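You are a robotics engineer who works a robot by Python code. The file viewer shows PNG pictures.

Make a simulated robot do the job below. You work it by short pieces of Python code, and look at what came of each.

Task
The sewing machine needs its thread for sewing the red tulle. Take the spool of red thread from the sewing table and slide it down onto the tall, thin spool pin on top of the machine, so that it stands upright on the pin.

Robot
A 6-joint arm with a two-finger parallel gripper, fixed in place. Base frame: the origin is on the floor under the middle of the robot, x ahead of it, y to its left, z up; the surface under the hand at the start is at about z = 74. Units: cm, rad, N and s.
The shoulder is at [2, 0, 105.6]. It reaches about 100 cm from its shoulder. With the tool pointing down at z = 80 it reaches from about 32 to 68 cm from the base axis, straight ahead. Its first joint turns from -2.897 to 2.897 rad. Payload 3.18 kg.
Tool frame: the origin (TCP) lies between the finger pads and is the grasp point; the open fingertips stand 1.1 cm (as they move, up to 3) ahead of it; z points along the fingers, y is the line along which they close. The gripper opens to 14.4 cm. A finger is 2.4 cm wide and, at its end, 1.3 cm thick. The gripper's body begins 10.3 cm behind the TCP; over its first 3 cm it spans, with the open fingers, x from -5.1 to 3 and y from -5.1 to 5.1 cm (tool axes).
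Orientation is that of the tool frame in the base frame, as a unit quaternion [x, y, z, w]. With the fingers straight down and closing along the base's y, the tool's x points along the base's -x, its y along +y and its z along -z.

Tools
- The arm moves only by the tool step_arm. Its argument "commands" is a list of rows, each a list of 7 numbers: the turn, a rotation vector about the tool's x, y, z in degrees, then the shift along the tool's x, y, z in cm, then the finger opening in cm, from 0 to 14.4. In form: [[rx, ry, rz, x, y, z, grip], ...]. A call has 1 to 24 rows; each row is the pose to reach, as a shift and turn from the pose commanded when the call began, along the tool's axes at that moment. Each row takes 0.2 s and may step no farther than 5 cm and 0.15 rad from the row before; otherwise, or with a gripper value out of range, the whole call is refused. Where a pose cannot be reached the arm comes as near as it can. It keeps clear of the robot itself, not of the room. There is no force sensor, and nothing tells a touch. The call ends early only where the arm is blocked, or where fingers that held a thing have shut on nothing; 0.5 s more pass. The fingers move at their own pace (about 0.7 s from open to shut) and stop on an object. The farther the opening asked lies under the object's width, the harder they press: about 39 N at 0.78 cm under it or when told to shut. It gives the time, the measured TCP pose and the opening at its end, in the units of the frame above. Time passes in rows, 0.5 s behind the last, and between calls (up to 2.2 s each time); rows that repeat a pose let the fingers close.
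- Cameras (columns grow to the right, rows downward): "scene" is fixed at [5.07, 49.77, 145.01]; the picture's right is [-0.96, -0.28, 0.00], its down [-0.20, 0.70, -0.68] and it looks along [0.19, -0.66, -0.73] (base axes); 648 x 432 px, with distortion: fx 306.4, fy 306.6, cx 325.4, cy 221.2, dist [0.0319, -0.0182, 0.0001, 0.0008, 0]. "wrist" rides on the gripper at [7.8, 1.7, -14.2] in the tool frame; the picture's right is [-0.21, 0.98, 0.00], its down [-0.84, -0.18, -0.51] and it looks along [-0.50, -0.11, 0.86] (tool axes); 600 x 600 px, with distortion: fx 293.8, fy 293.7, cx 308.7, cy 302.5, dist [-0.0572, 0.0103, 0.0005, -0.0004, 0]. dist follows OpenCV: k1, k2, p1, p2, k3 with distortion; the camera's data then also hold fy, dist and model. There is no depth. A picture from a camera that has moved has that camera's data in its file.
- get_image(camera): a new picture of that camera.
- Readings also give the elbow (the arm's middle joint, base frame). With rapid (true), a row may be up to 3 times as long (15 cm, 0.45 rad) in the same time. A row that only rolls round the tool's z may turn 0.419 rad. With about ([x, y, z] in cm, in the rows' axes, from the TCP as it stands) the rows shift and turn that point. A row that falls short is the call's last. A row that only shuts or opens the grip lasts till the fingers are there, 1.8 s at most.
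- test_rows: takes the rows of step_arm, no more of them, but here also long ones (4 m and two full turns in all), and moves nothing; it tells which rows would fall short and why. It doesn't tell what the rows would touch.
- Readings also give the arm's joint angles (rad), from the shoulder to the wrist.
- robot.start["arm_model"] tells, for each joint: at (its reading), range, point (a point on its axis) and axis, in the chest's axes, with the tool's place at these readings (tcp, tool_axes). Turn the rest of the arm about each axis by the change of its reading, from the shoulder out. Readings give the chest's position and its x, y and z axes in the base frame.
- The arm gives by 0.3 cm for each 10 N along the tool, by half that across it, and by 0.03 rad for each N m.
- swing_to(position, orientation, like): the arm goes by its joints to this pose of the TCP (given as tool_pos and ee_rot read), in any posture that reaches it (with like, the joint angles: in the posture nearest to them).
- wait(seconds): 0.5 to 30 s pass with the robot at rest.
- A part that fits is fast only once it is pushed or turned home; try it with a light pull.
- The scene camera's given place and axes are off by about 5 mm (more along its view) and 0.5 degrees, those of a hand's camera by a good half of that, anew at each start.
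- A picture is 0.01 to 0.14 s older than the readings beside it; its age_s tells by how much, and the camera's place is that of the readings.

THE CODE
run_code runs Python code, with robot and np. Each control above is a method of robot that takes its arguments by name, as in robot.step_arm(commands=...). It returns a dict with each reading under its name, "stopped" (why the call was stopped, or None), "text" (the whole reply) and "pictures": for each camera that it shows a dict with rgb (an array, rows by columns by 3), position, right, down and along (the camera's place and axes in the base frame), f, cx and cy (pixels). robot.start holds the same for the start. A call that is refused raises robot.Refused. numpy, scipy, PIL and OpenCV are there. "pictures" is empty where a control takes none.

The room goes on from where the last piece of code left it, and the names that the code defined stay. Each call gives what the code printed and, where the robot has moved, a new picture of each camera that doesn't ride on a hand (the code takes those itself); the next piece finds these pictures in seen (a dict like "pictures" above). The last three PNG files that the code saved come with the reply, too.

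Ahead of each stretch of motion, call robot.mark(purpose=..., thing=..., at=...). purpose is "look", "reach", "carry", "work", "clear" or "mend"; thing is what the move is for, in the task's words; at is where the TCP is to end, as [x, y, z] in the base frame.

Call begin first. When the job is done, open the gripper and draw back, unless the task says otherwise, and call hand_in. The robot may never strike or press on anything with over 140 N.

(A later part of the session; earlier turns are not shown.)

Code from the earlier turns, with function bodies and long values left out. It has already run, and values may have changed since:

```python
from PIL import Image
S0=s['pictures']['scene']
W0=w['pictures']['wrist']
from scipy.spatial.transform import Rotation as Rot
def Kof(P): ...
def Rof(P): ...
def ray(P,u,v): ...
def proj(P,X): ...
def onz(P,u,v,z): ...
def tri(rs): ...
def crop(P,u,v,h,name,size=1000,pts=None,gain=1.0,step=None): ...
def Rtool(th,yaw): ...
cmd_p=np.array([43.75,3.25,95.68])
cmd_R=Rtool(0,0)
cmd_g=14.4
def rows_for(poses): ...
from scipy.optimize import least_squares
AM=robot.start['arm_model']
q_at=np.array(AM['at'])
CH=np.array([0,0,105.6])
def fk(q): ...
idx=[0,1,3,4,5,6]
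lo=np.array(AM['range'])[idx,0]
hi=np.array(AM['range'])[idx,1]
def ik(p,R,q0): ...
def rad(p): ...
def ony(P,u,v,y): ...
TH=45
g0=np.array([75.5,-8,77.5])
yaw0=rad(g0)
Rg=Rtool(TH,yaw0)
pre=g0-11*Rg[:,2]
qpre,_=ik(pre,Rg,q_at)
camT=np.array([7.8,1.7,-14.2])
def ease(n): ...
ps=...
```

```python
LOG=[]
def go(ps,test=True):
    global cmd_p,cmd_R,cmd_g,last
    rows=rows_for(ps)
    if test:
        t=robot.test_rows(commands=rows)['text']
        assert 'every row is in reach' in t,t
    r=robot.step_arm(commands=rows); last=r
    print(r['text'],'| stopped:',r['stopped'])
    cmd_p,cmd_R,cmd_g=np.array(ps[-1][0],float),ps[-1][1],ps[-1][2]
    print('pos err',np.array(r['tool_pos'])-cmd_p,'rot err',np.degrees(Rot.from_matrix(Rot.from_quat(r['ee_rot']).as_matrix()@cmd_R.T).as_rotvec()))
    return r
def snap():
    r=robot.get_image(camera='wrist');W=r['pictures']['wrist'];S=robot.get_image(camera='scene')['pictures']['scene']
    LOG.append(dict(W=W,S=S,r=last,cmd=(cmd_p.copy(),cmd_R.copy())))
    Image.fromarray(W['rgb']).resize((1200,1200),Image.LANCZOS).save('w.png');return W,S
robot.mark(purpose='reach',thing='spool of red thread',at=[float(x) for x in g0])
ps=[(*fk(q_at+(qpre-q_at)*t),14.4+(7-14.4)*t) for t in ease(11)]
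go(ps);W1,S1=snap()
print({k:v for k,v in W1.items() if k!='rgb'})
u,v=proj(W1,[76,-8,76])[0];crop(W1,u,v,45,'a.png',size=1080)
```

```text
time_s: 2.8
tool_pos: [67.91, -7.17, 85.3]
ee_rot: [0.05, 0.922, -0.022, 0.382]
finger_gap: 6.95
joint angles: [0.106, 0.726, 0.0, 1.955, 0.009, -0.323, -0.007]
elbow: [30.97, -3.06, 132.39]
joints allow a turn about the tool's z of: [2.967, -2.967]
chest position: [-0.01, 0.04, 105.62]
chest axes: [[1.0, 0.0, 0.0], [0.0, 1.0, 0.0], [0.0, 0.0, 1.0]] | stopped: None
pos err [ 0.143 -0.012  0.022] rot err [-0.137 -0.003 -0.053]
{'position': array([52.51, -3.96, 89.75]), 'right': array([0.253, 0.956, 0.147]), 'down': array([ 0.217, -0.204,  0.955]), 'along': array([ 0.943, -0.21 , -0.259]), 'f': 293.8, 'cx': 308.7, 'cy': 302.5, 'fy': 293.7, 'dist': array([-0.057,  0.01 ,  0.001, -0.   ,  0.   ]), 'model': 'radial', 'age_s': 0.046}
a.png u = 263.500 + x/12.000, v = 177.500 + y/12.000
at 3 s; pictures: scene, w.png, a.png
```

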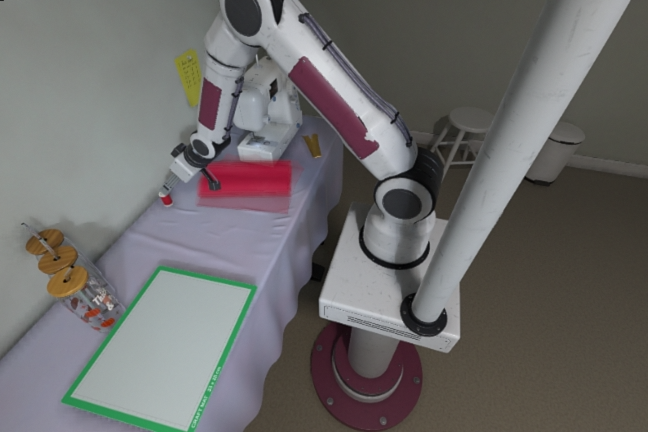

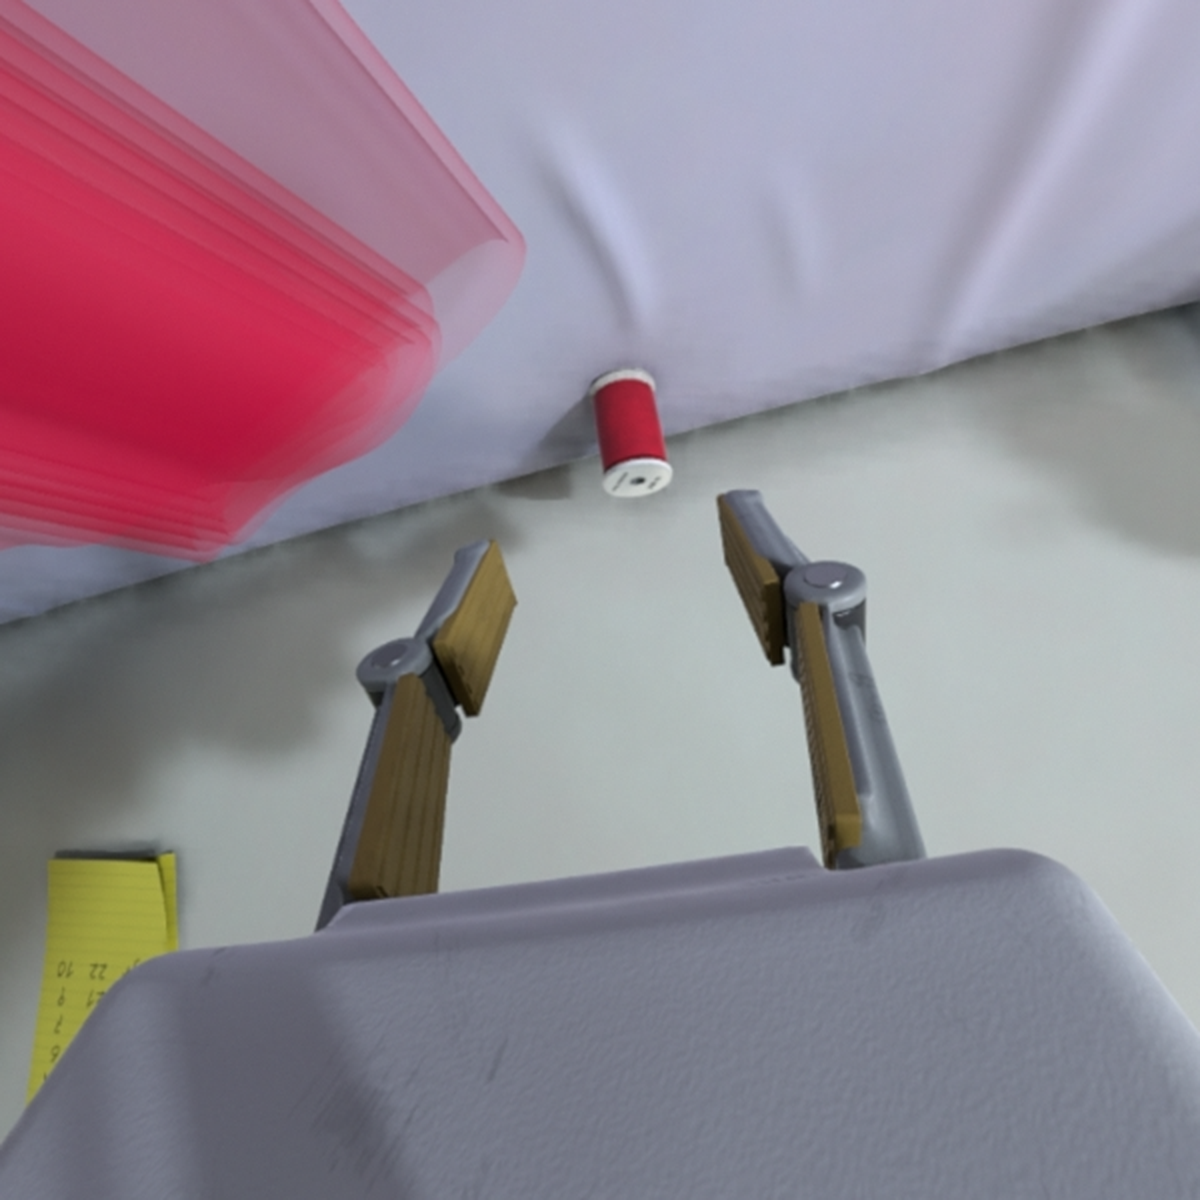

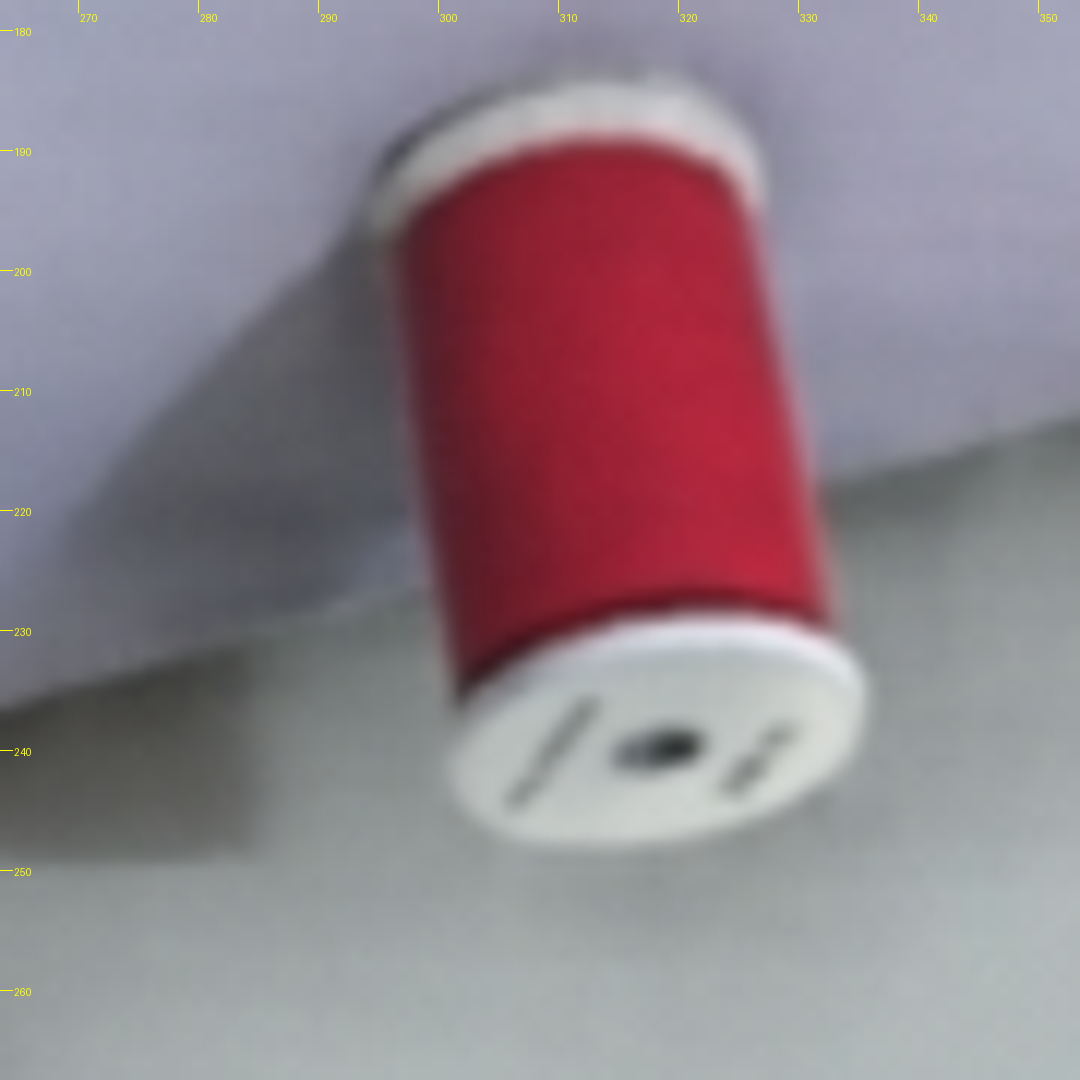

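```python
print(tri([ray(W0,285.3,418.3),ray(W1,318.3,240.0)]))
print(tri([ray(S0,162.9,192.9),ray(W1,318.3,240.0)]))
print(tri([ray(W0,287.1,397.8),ray(W1,311,193.5)]))
for z in (77,77.5,78,78.5,79):
    print(z,onz(W0,285.3,418.3,z),onz(W1,318.3,240,z),np.linalg.norm(onz(W1,300.8,242.5,z)-onz(W1,335.7,236.5,z)),np.linalg.norm(onz(W0,276,418.3,z)-onz(W0,294.8,417.6,z)))
for uv in [(270,234.5),(340,215),(500,176),(50,300)]: print('edge',onz(W1,*uv,74),onz(W1,*uv,73))
print('shadow corner on wall',tri([ray(W0,271.5,427.8),ray(W1,285,248.8)]))
print('tulle',tri([ray(W0,534/2,720/2),ray(W1,524/2,240/2)]),tri([ray(W0,345/2,835/2),ray(W1,205/2,562/2)]))
def toolcam(W,r):
    Rt=Rot.from_quat(r['ee_rot']).as_matrix();T=dict(W)
    T['position']=Rt.T@(W['position']-np.array(r['tool_pos']))
    for k in('right','down','along'):T[k]=Rt.T@W[k]
    return T
T1=toolcam(W1,last);T0=toolcam(W0,robot.start)
print(T1['position'],Rof(T1),T0['position'],Rof(T0))
print(last['tool_pos'],last['ee_rot'])
crop(W1,240,310,55,'a.png',size=1100);crop(W1,385,290,55,'b.png',size=1100)
```

```text
(array([74.215, -7.211, 78.782]), [0.025475826090197915, 0.025475826090187306])
(array([76.911, -7.759, 77.75 ]), [0.3603765751725379, 0.3603765751725226])
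(array([74.549, -7.238, 74.147]), [0.10782357359018639, 0.10782357359020316])
77 [76.431 -7.929 77.   ] [77.712 -7.71  77.   ] 3.3505137984936333 3.224012636321283
77.5 [75.815 -7.735 77.5  ] [76.724 -7.563 77.5  ] 3.21912110051349 3.174925964026505
78 [75.198 -7.541 78.   ] [75.735 -7.416 78.   ] 3.087728402533349 3.1258392917317215
78.5 [74.581 -7.348 78.5  ] [74.747 -7.269 78.5  ] 2.9563357045532066 3.0767526194369377
79 [73.965 -7.154 79.   ] [73.759 -7.121 79.   ] 2.824943006573064 3.0276659471421596
edge [ 79.552 -13.043  74.   ] [ 81.269 -13.62   73.   ]
edge [79.441 -5.323 74.   ] [81.151 -5.41  73.   ]
edge [79.858 10.196 74.   ] [81.595 11.095 73.   ]
edge [ 80.231 -46.369  74.   ] [ 81.992 -49.062  73.   ]
shadow corner on wall (array([ 79.89 , -11.594,  75.896]), [0.1057485390195271, 0.10574853901952806])
tulle (array([62.909, -7.162, 77.456]), [0.11553130662212445, 0.1155313066221298]) (array([ 69.815, -24.645,  79.494]), [0.10254765552693099, 0.10254765552690243])
[  7.919   1.5   -14.224] [[-0.21  -0.843 -0.495]
 [ 0.978 -0.182 -0.105]
 [-0.002 -0.506  0.862]] [  7.85    1.598 -14.097] [[-0.209 -0.843 -0.496]
 [ 0.978 -0.179 -0.108]
 [ 0.002 -0.507  0.862]]
[67.91, -7.17, 85.3] [0.05, 0.922, -0.022, 0.382]
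a.png u = 184.500 + x/10.000, v = 254.500 + y/10.000
b.png u = 329.500 + x/10.000, v = 234.500 + y/10.000
at 3 s; pictures: a.png, b.png
```

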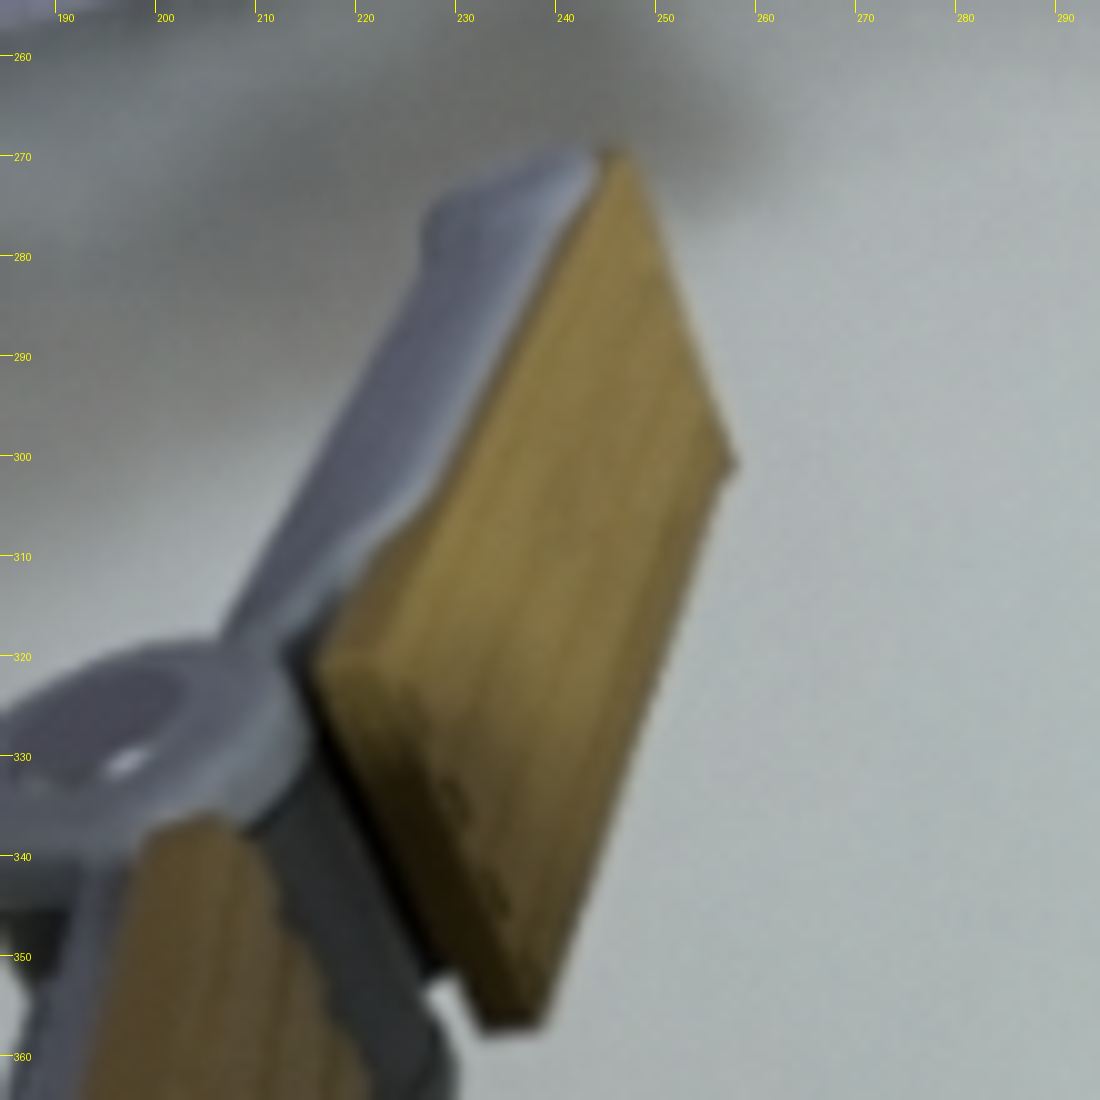

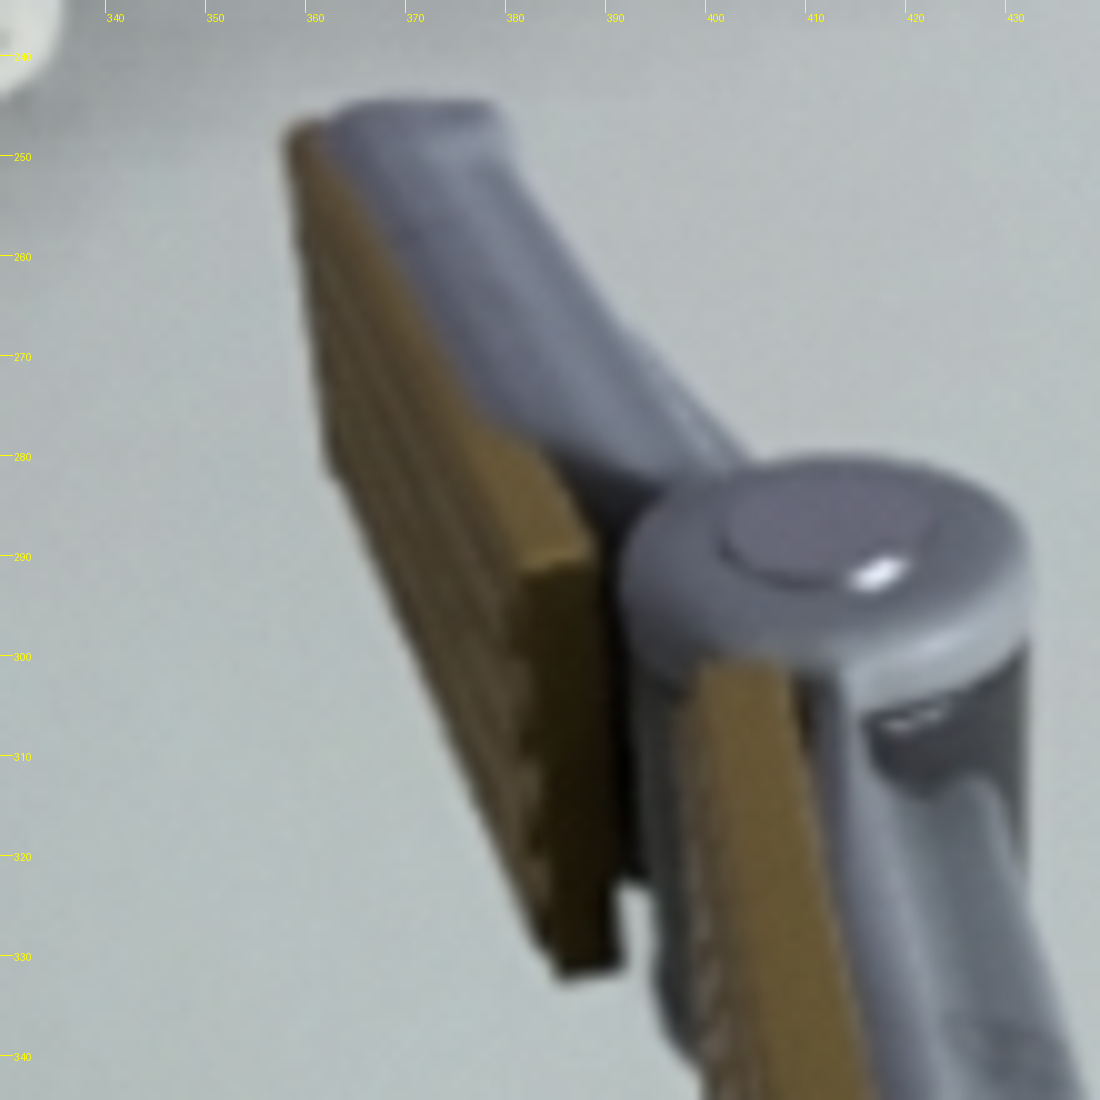

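```python
Tn=dict(T1);Tn['position']=camT.copy()
Lc=[(247.7,268.8),(258.5,301),(222.5,320.3),(239,357.5)];Rc=[(357.7,247),(362.3,281.5),(381,291.5),(385,332.7)]
for a,b in zip(Lc,Rc):
    print(ony(Tn,*a,-3.49),ony(Tn,*b,3.49))
    o,d=ray(Tn,*a);o2,d2=ray(Tn,*b)
    print('   mid',tri([(o+[0,3.49,0],d),(o2-[0,3.49,0],d2)]))
for a,b in zip([(362,588),(397,652),(270,716),(314,787)],[(860,491),(862,567),(980,594),(965,683)]):
    o,d=ray(Tn,*(np.array(a)/2-.5));o2,d2=ray(Tn,*(np.array(b)/2-.5))
    print('open mid',tri([(o+[0,7.19,0],d),(o2-[0,7.19,0],d2)]))
print(W1['position'],cmd_p+cmd_R@camT, fk(np.array(last['joint angles'])))
```

```text
[ 1.399 -3.49   2.422] [0.695 3.49  4.169]
   mid (array([ 1.225, -0.13 ,  2.835]), [0.013316761736164754, 0.01331676173616407])
[-0.91  -3.49   2.356] [-1.939  3.49   4.282]
   mid (array([-1.156, -0.143,  2.809]), [0.006036900759477728, 0.006036900759475779])
[ 1.573 -3.49  -3.515] [ 1.371  3.49  -3.213]
   mid (array([ 1.518, -0.038, -3.442]), [0.011051006667217804, 0.011051006667218113])
[-0.625 -3.49  -3.495] [-0.873  3.49  -3.18 ]
   mid (array([-0.687, -0.038, -3.416]), [3.4874898162255336e-05, 3.48748981633288e-05])
open mid (array([ 1.321, -0.2  ,  0.855]), [0.022537096221587054, 0.02253709622158552])
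open mid (array([-1.085, -0.135,  0.936]), [0.013637768816528626, 0.01363776881652773])
open mid (array([ 1.33 , -0.011, -4.889]), [0.03225224075157938, 0.03225224075157936])
open mid (array([-0.809, -0.094, -4.881]), [0.011057286791711949, 0.011057286791714742])
[52.51 -3.96 89.75] [52.486 -3.785 89.804] (array([67.771, -7.073, 85.197]), array([[-0.704,  0.109,  0.702],
       [ 0.076,  0.994, -0.078],
       [-0.706, -0.001, -0.708]]))
at 3 s; pictures: none, as the robot has not moved
```

```python
def line(p1,R1,g1,n):
    p0,R0,g00=cmd_p.copy(),cmd_R.copy(),cmd_g;rv=Rot.from_matrix(R1@R0.T).as_rotvec()
    return [(p0+(np.array(p1)-p0)*t,Rot.from_rotvec(rv*t).as_matrix()@R0,g00+(g1-g00)*t) for t in ease(n)]
sp=np.array([74.5,-7.2,74.1]);yaw0=rad(sp);Rg=Rtool(TH,yaw0);er=np.array([np.cos(np.radians(yaw0)),np.sin(np.radians(yaw0)),0])
g0=sp-1.7*er+[0,0,3.5]
robot.mark(purpose='reach',thing='spool of red thread',at=[float(x) for x in g0])
go(line(g0-4*Rg[:,2],Rg,5.5,4));W2,S2=snap()
u,v=proj(W2,sp+[0,0,2.3])[0];crop(W2,u,v,54,'a.png',size=1080,pts=proj(W2,[sp,sp+[0,0,4.6]]))
print(W2['position'],cmd_p+cmd_R@camT)
```

```text
time_s: 4.3
tool_pos: [70.13, -6.77, 80.45]
ee_rot: [0.046, 0.923, -0.019, 0.382]
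finger_gap: 5.46
joint angles: [0.098, 0.859, 0.0, 1.862, 0.012, -0.363, -0.009]
elbow: [34.23, -3.12, 128.42]
joints allow a turn about the tool's z of: [2.967, -2.967]
chest position: [-0.01, 0.04, 105.62]
chest axes: [[1.0, 0.0, 0.0], [0.0, 1.0, 0.0], [0.0, 0.0, 1.0]] | stopped: None
pos err [ 0.136 -0.018  0.022] rot err [ 0.007  0.033 -0.033]
a.png u = 256.500 + x/10.000, v = 205.500 + y/10.000
[54.72 -3.58 84.94] [54.682 -3.523 84.954]
at 4 s; pictures: scene, w.png, a.png
```

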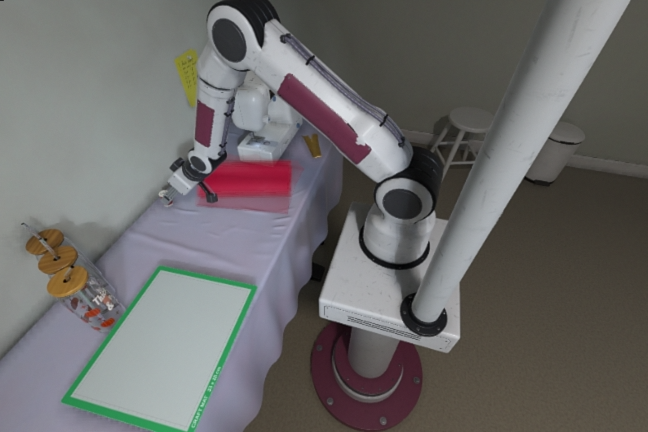

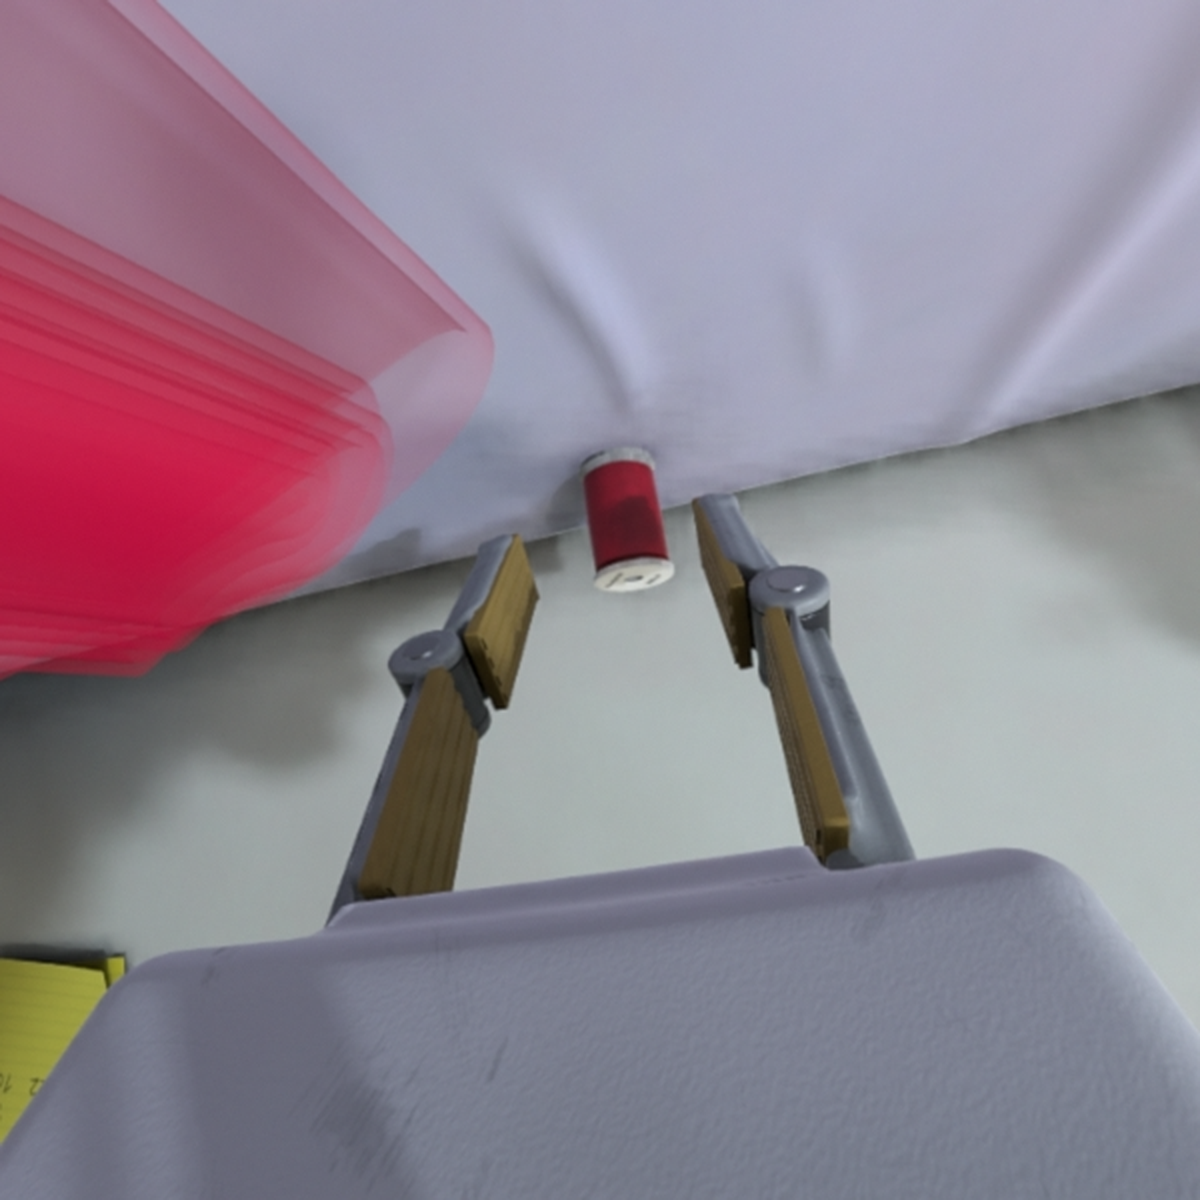

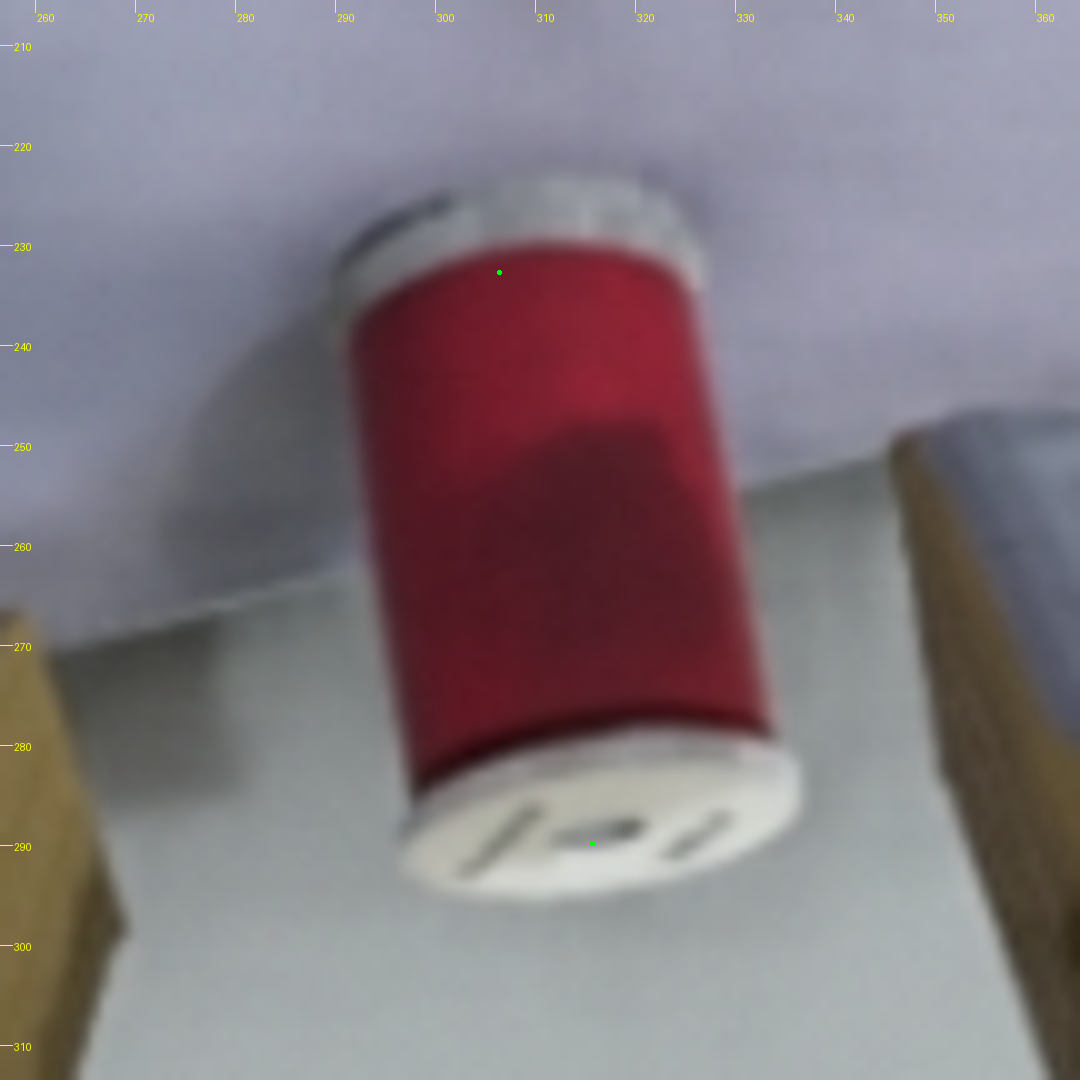

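```python
from scipy.ndimage import map_coordinates,gaussian_filter,gaussian_filter1d
def lum(P): return P['rgb'].astype(float)@[.299,.587,.114]
def avg(cam='wrist',n=6):
    Ps=[robot.get_image(camera=cam)['pictures'][cam] for _ in range(n)];P=dict(Ps[-1]);P['rgb']=np.mean([p['rgb'].astype(float) for p in Ps],0);return P
W2=avg()
def contours(P,b,ax,dim):
    rf,rt,H,t=dim;ax=np.array(ax,float);ax/=np.linalg.norm(ax)
    v=P['position']-b;v=v-ax*(v@ax);D=np.linalg.norm(v);e1=v/D;e2=np.cross(ax,e1)
    def arc(r,h,a0,a1,n): a=np.radians(np.linspace(a0,a1,n));return b+ax*h+r*(np.outer(np.cos(a),e1)+np.outer(np.sin(a),e2))
    a=np.arccos(rt/D);hs=np.linspace(.7,H-.9,16)
    return dict(topfar=arc(rf,H,92,268,20),toplow=arc(rf,H-t,-60,60,16),botthr=arc(rt,t,-65,65,16),botrim=arc(rf,0,-70,70,16),
      s1=b+np.outer(hs,ax)+rt*(np.cos(a)*e1+np.sin(a)*e2),s2=b+np.outer(hs,ax)+rt*(np.cos(a)*e1-np.sin(a)*e2))
def edges(P,C,w=1.6,thr=4):
    L=lum(P);out={}
    for k,X in C.items():
        p=proj(P,X);tn=np.gradient(p,axis=0);n=np.c_[-tn[:,1],tn[:,0]];n/=np.linalg.norm(n,axis=1)[:,None]
        s=np.arange(-w-2,w+2.01,.1);Q=p[:,None]+n[:,None]*s[None,:,None]
        pr=map_coordinates(L,[Q[...,1],Q[...,0]],order=3);g=gaussian_filter1d(pr,4,axis=1,order=1)[:,20:-20]*10;s2=s[20:-20]
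        gm=g.mean(0);g=g*np.sign(gm[np.abs(gm).argmax()])
        j=g.argmax(1);ok=(j>0)&(j<len(s2)-1)&(g.max(1)>thr)
        out[k]=(p+n*s2[j][:,None],n,ok)
    return out
def eres(P,C,E,keys):
    return np.concatenate([(((proj(P,C[k])-E[k][0])*E[k][1]).sum(1))[E[k][2]] for k in keys])
def pert(P,d):
    Q=dict(P);Q['position']=P['position']+d[:3];R=Rot.from_rotvec(d[3:]).as_matrix()
    for k in('right','down','along'):Q[k]=R@P[k]
    return Q
Ws=[W0,W1,W2];holes=[(285.3,418.3),(318.3,240),(316.4,288.7)]
print(tri([ray(P,*h) for P,h in zip(Ws,holes)]),tri([ray(P,*h) for P,h in zip(Ws[1:],holes[1:])]))
x=np.r_[74.3,-7.15,74.15,0,0,1.5,1.38,4.55,.3,np.zeros(18)]
keys=['topfar','toplow','botthr','s1','s2','botrim']
for it in range(5):
    Es=[edges(pert(P,x[9+6*i:15+6*i]),contours(P,x[:3],[x[3],x[4],1],x[5:9]),w=2.2 if it<2 else 1.2) for i,P in enumerate(Ws)]
    def f(x):
        r=[];ax=np.array([x[3],x[4],1])
        for i,P in enumerate(Ws):
            d=x[9+6*i:15+6*i];Q=pert(P,d)
            r+=[eres(Q,contours(Q,x[:3],ax,x[5:9]),Es[i],keys)/.4,(proj(Q,x[:3]+ax*x[7])[0]-holes[i])/.3,d[:3]/.05,d[3:]/.002]
        return np.concatenate(r)
    r=least_squares(f,x,loss='soft_l1');x=r.x
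print(x[:9],x[9:].reshape(3,6),np.sqrt(np.diag(np.linalg.inv(r.jac.T@r.jac)))[:9])
for i,P in enumerate(Ws):
    Q=pert(P,x[9+6*i:15+6*i]);C=contours(Q,x[:3],[x[3],x[4],1],x[5:9]);print({k:(round(float(eres(Q,C,Es[i],[k]).mean()),2),round(float(eres(Q,C,Es[i],[k]).std()),2)) for k in keys})
xs=x.copy()
crop(W2,312,260,45,'a.png',size=1080,pts=proj(Q,np.vstack(list(C.values()))))
```

```text
(array([74.323, -7.193, 78.703]), [0.07232444933412942, 0.016344053850070813, 0.08664744049716464]) (array([74.621, -7.206, 78.576]), [0.04363749835186121, 0.04363749835186568])
[73.589 -7.027 74.974 -0.116  0.021  1.411  1.245  4.107 -0.133] [[-0.015 -0.006  0.002  0.002  0.008 -0.   ]
 [ 0.016  0.052 -0.147 -0.001 -0.001  0.001]
 [-0.001 -0.038  0.111 -0.001 -0.001 -0.001]] [0.192 0.073 0.223 0.008 0.004 0.017 0.011 0.051 0.026]
{'topfar': (-0.06, 0.24), 'toplow': (-0.54, 0.37), 'botthr': (0.02, 0.2), 's1': (-0.16, 0.2), 's2': (0.12, 0.15), 'botrim': (0.4, 0.26)}
{'topfar': (0.08, 0.24), 'toplow': (0.16, 0.2), 'botthr': (-0.38, 0.34), 's1': (0.05, 0.2), 's2': (-0.13, 0.32), 'botrim': (-0.0, 0.3)}
{'topfar': (-0.01, 0.28), 'toplow': (-0.1, 0.22), 'botthr': (0.14, 0.66), 's1': (-0.0, 0.14), 's2': (-0.12, 0.17), 'botrim': (-0.1, 0.35)}
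a.png u = 266.500 + x/12.000, v = 214.500 + y/12.000
at 4 s; pictures: a.png
```

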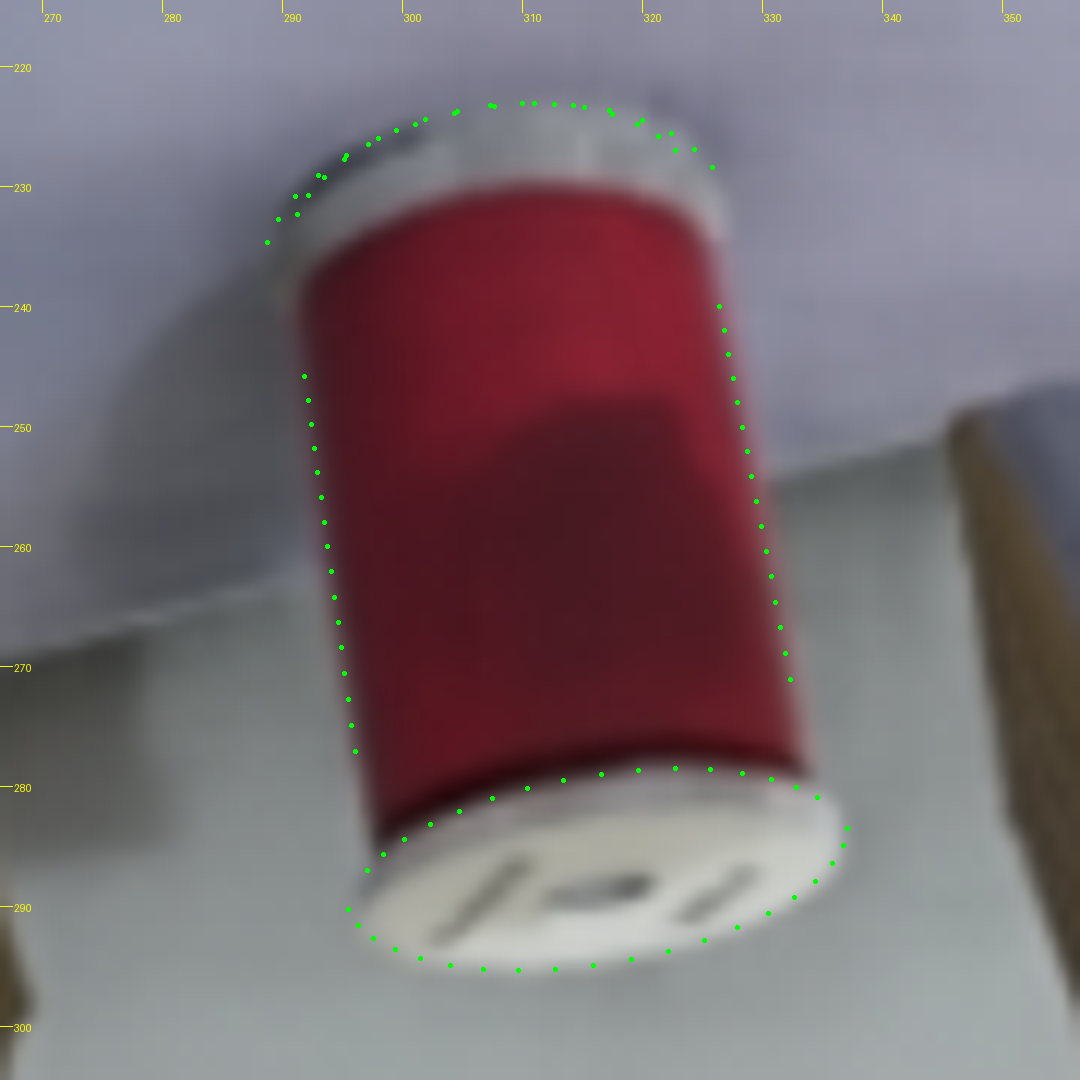

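```python
def contours(P,b,ax,dim):
    rf,rt,H,t,tb=dim;ax=np.array(ax,float);ax/=np.linalg.norm(ax)
    v=P['position']-b;v=v-ax*(v@ax);D=np.linalg.norm(v);e1=v/D;e2=np.cross(ax,e1)
    def arc(r,h,a0,a1,n): a=np.radians(np.linspace(a0,a1,n));return b+ax*h+r*(np.outer(np.cos(a),e1)+np.outer(np.sin(a),e2))
    a=np.arccos(rt/D);hs=np.linspace(.7,H-.9,16)
    return dict(topfar=arc(rf,H,92,268,20),toplow=arc(rf,H-t,-60,60,16),botthr=arc(rt,tb,-65,65,16),botrim=arc(rf,0,-70,70,16),
      s1=b+np.outer(hs,ax)+rt*(np.cos(a)*e1+np.sin(a)*e2),s2=b+np.outer(hs,ax)+rt*(np.cos(a)*e1-np.sin(a)*e2))
SG=dict(topfar=-1,toplow=1,botthr=1,botrim=-1,s1=1,s2=1)
def edges(P,C,w=1.6,thr=4):
    L=lum(P);out={};c=proj(P,np.vstack([C['s1'],C['s2']]).mean(0))[0]
    for k,X in C.items():
        p=proj(P,X);tn=np.gradient(p,axis=0);n=np.c_[-tn[:,1],tn[:,0]];n/=np.linalg.norm(n,axis=1)[:,None]
        n*=np.sign(((p-c)*n).sum())
        s=np.arange(-w-2,w+2.01,.05);Q=p[:,None]+n[:,None]*s[None,:,None]
        pr=map_coordinates(L,[Q[...,1],Q[...,0]],order=3);g=SG[k]*gaussian_filter1d(pr,8,axis=1,order=1)[:,40:-40]*20;s2=s[40:-40]
        j=g.argmax(1);ok=(j>0)&(j<len(s2)-1)&(g.max(1)>thr)
        out[k]=(p+n*s2[j][:,None],n,ok)
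    return out
x=np.r_[74.3,-7.15,74.15,0,0,1.5,1.38,4.55,.3,.35,np.zeros(18)]
for it in range(6):
    Es=[edges(pert(P,x[10+6*i:16+6*i]),contours(P,x[:3],[x[3],x[4],1],x[5:10]),w=4 if it<2 else 1.5) for i,P in enumerate(Ws)]
    def f(x):
        r=[x[3:5]/.01];ax=np.array([x[3],x[4],1])
        for i,P in enumerate(Ws):
            d=x[10+6*i:16+6*i];Q=pert(P,d)
            r+=[eres(Q,contours(Q,x[:3],ax,x[5:10]),Es[i],keys)/.5,(proj(Q,x[:3]+ax*x[7])[0]-holes[i])/.3,d[:3]/.05,d[3:]/.002]
        return np.concatenate(r)
    r=least_squares(f,x,loss='soft_l1');x=r.x
print(x[:10],x[10:].reshape(3,6),np.sqrt(np.diag(np.linalg.inv(r.jac.T@r.jac)))[:10])
for i,P in enumerate(Ws):
    Q=pert(P,x[10+6*i:16+6*i]);C=contours(Q,x[:3],[x[3],x[4],1],x[5:10]);print({k:(round(float(eres(Q,C,Es[i],[k]).mean()),2),round(float(eres(Q,C,Es[i],[k]).std()),2)) for k in keys})
xs=x.copy()
crop(W2,312,260,45,'a.png',size=1080,pts=proj(Q,np.vstack(list(C.values()))))
```

```text
[74.686 -7.22  74.15  -0.002 -0.003  1.463  1.323  4.397  0.215  0.343] [[ 0.018  0.014  0.008  0.001 -0.002  0.001]
 [-0.005  0.018  0.003 -0.    -0.     0.001]
 [-0.012 -0.038 -0.01  -0.     0.001 -0.001]] [0.182 0.064 0.125 0.007 0.004 0.017 0.012 0.045 0.025 0.023]
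{'topfar': (-0.15, 0.1), 'toplow': (0.11, 0.22), 'botthr': (0.12, 0.14), 's1': (0.14, 0.13), 's2': (0.17, 0.25), 'botrim': (-0.22, 0.13)}
{'topfar': (0.05, 0.12), 'toplow': (-0.09, 0.2), 'botthr': (-0.16, 0.15), 's1': (-0.0, 0.22), 's2': (0.12, 0.24), 'botrim': (0.08, 0.33)}
{'topfar': (0.01, 0.15), 'toplow': (0.01, 0.16), 'botthr': (0.07, 0.09), 's1': (-0.17, 0.18), 's2': (-0.02, 0.14), 'botrim': (-0.19, 0.9)}
a.png u = 266.500 + x/12.000, v = 214.500 + y/12.000
at 4 s; pictures: a.png
```

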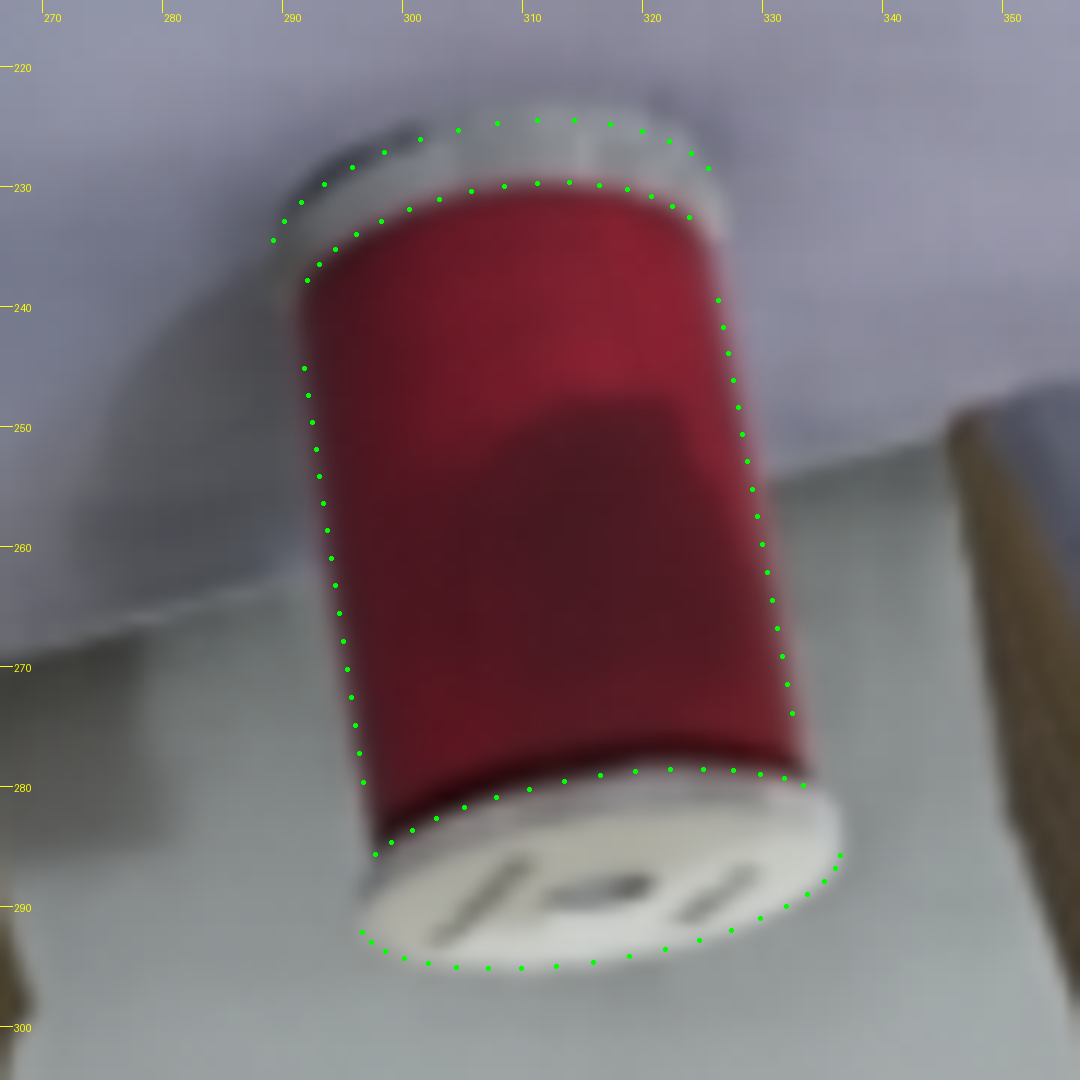

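```python
sp=np.array([74.65,-7.13,74.1]);g0=sp-1.75*er+[0,0,3.45]
robot.mark(purpose='reach',thing='spool of red thread',at=[float(x) for x in g0])
go(line(g0,Rg,4.6,4));W3,S3=snap();W3=avg()
u,v=proj(W3,sp+[0,0,2.3])[0];crop(W3,u,v,60,'a.png',size=1080,pts=proj(W3,np.vstack(list(contours(W3,xs[:3],[0,0,1],xs[5:10]).values()))))
print(W3['position'],cmd_p+cmd_R@camT)
```

```text
time_s: 5.6
tool_pos: [72.98, -6.9, 77.75]
ee_rot: [0.047, 0.923, -0.02, 0.382]
finger_gap: 4.76
joint angles: [0.096, 0.958, 0.0, 1.73, 0.017, -0.33, -0.012]
elbow: [36.29, -3.24, 125.08]
joints allow a turn about the tool's z of: [2.967, -2.967]
chest position: [-0.01, 0.04, 105.62]
chest axes: [[1.0, 0.0, 0.0], [0.0, 1.0, 0.0], [0.0, 0.0, 1.0]] | stopped: None
pos err [0.071 0.057 0.2  ] rot err [-0.055  0.037 -0.183]
a.png u = 251.500 + x/9.000, v = 224.500 + y/9.000
[57.76 -3.84 82.14] [57.596 -3.728 82.075]
at 6 s; pictures: scene, w.png, a.png
```

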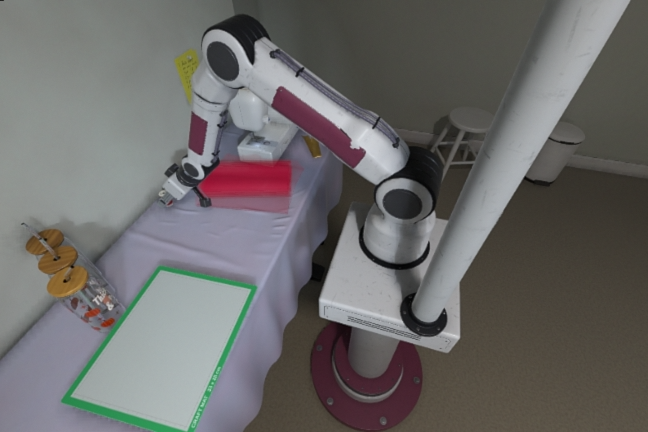

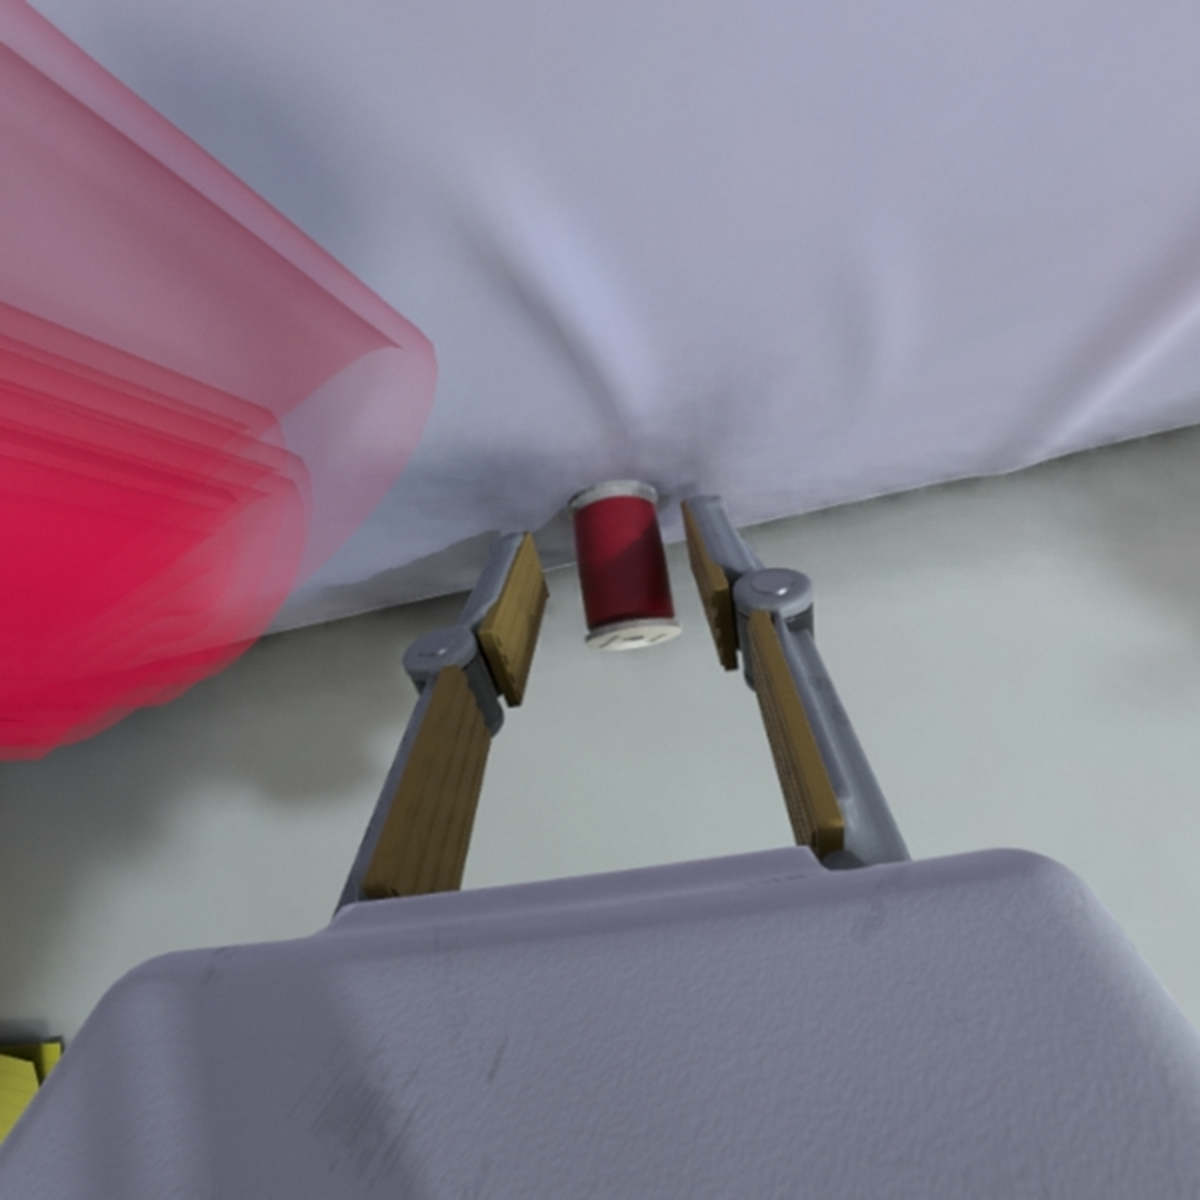

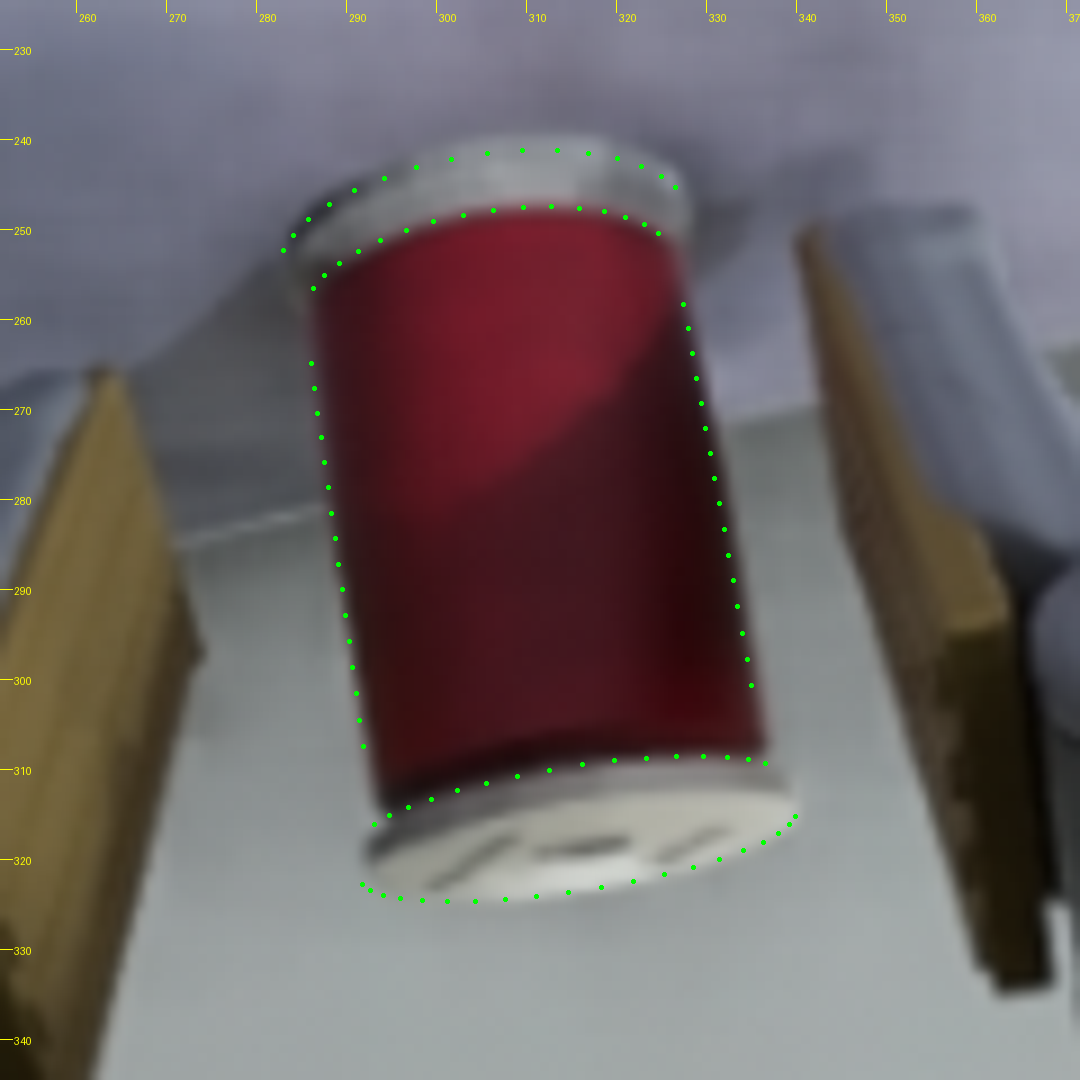

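```python
robot.mark(purpose='reach',thing='spool of red thread',at=[float(x) for x in g0])
go([(g0,Rg,1.9)]);W4,S4=snap();W4=avg()
crop(W4,u,v,60,'a.png',size=1080,pts=proj(W4,np.vstack(list(contours(W4,xs[:3],[0,0,1],xs[5:10]).values()))))
print(W4['position'],cmd_p+cmd_R@camT)
```

```text
time_s: 6.3
tool_pos: [72.98, -6.9, 77.75]
ee_rot: [0.046, 0.923, -0.019, 0.381]
finger_gap: 3.0
joint angles: [0.096, 0.958, 0.0, 1.73, 0.016, -0.33, -0.012]
elbow: [36.44, -3.32, 125.17]
joints allow a turn about the tool's z of: [2.967, -2.967]
chest position: [-0.01, 0.04, 105.62]
chest axes: [[1.0, 0.0, 0.0], [0.0, 1.0, 0.0], [0.0, 0.0, 1.0]] | stopped: None
pos err [0.071 0.057 0.2  ] rot err [ 0.013  0.139 -0.035]
a.png u = 251.500 + x/9.000, v = 224.500 + y/9.000
[57.76 -3.85 82.14] [57.596 -3.728 82.075]
at 6 s; pictures: scene, w.png, a.png
```

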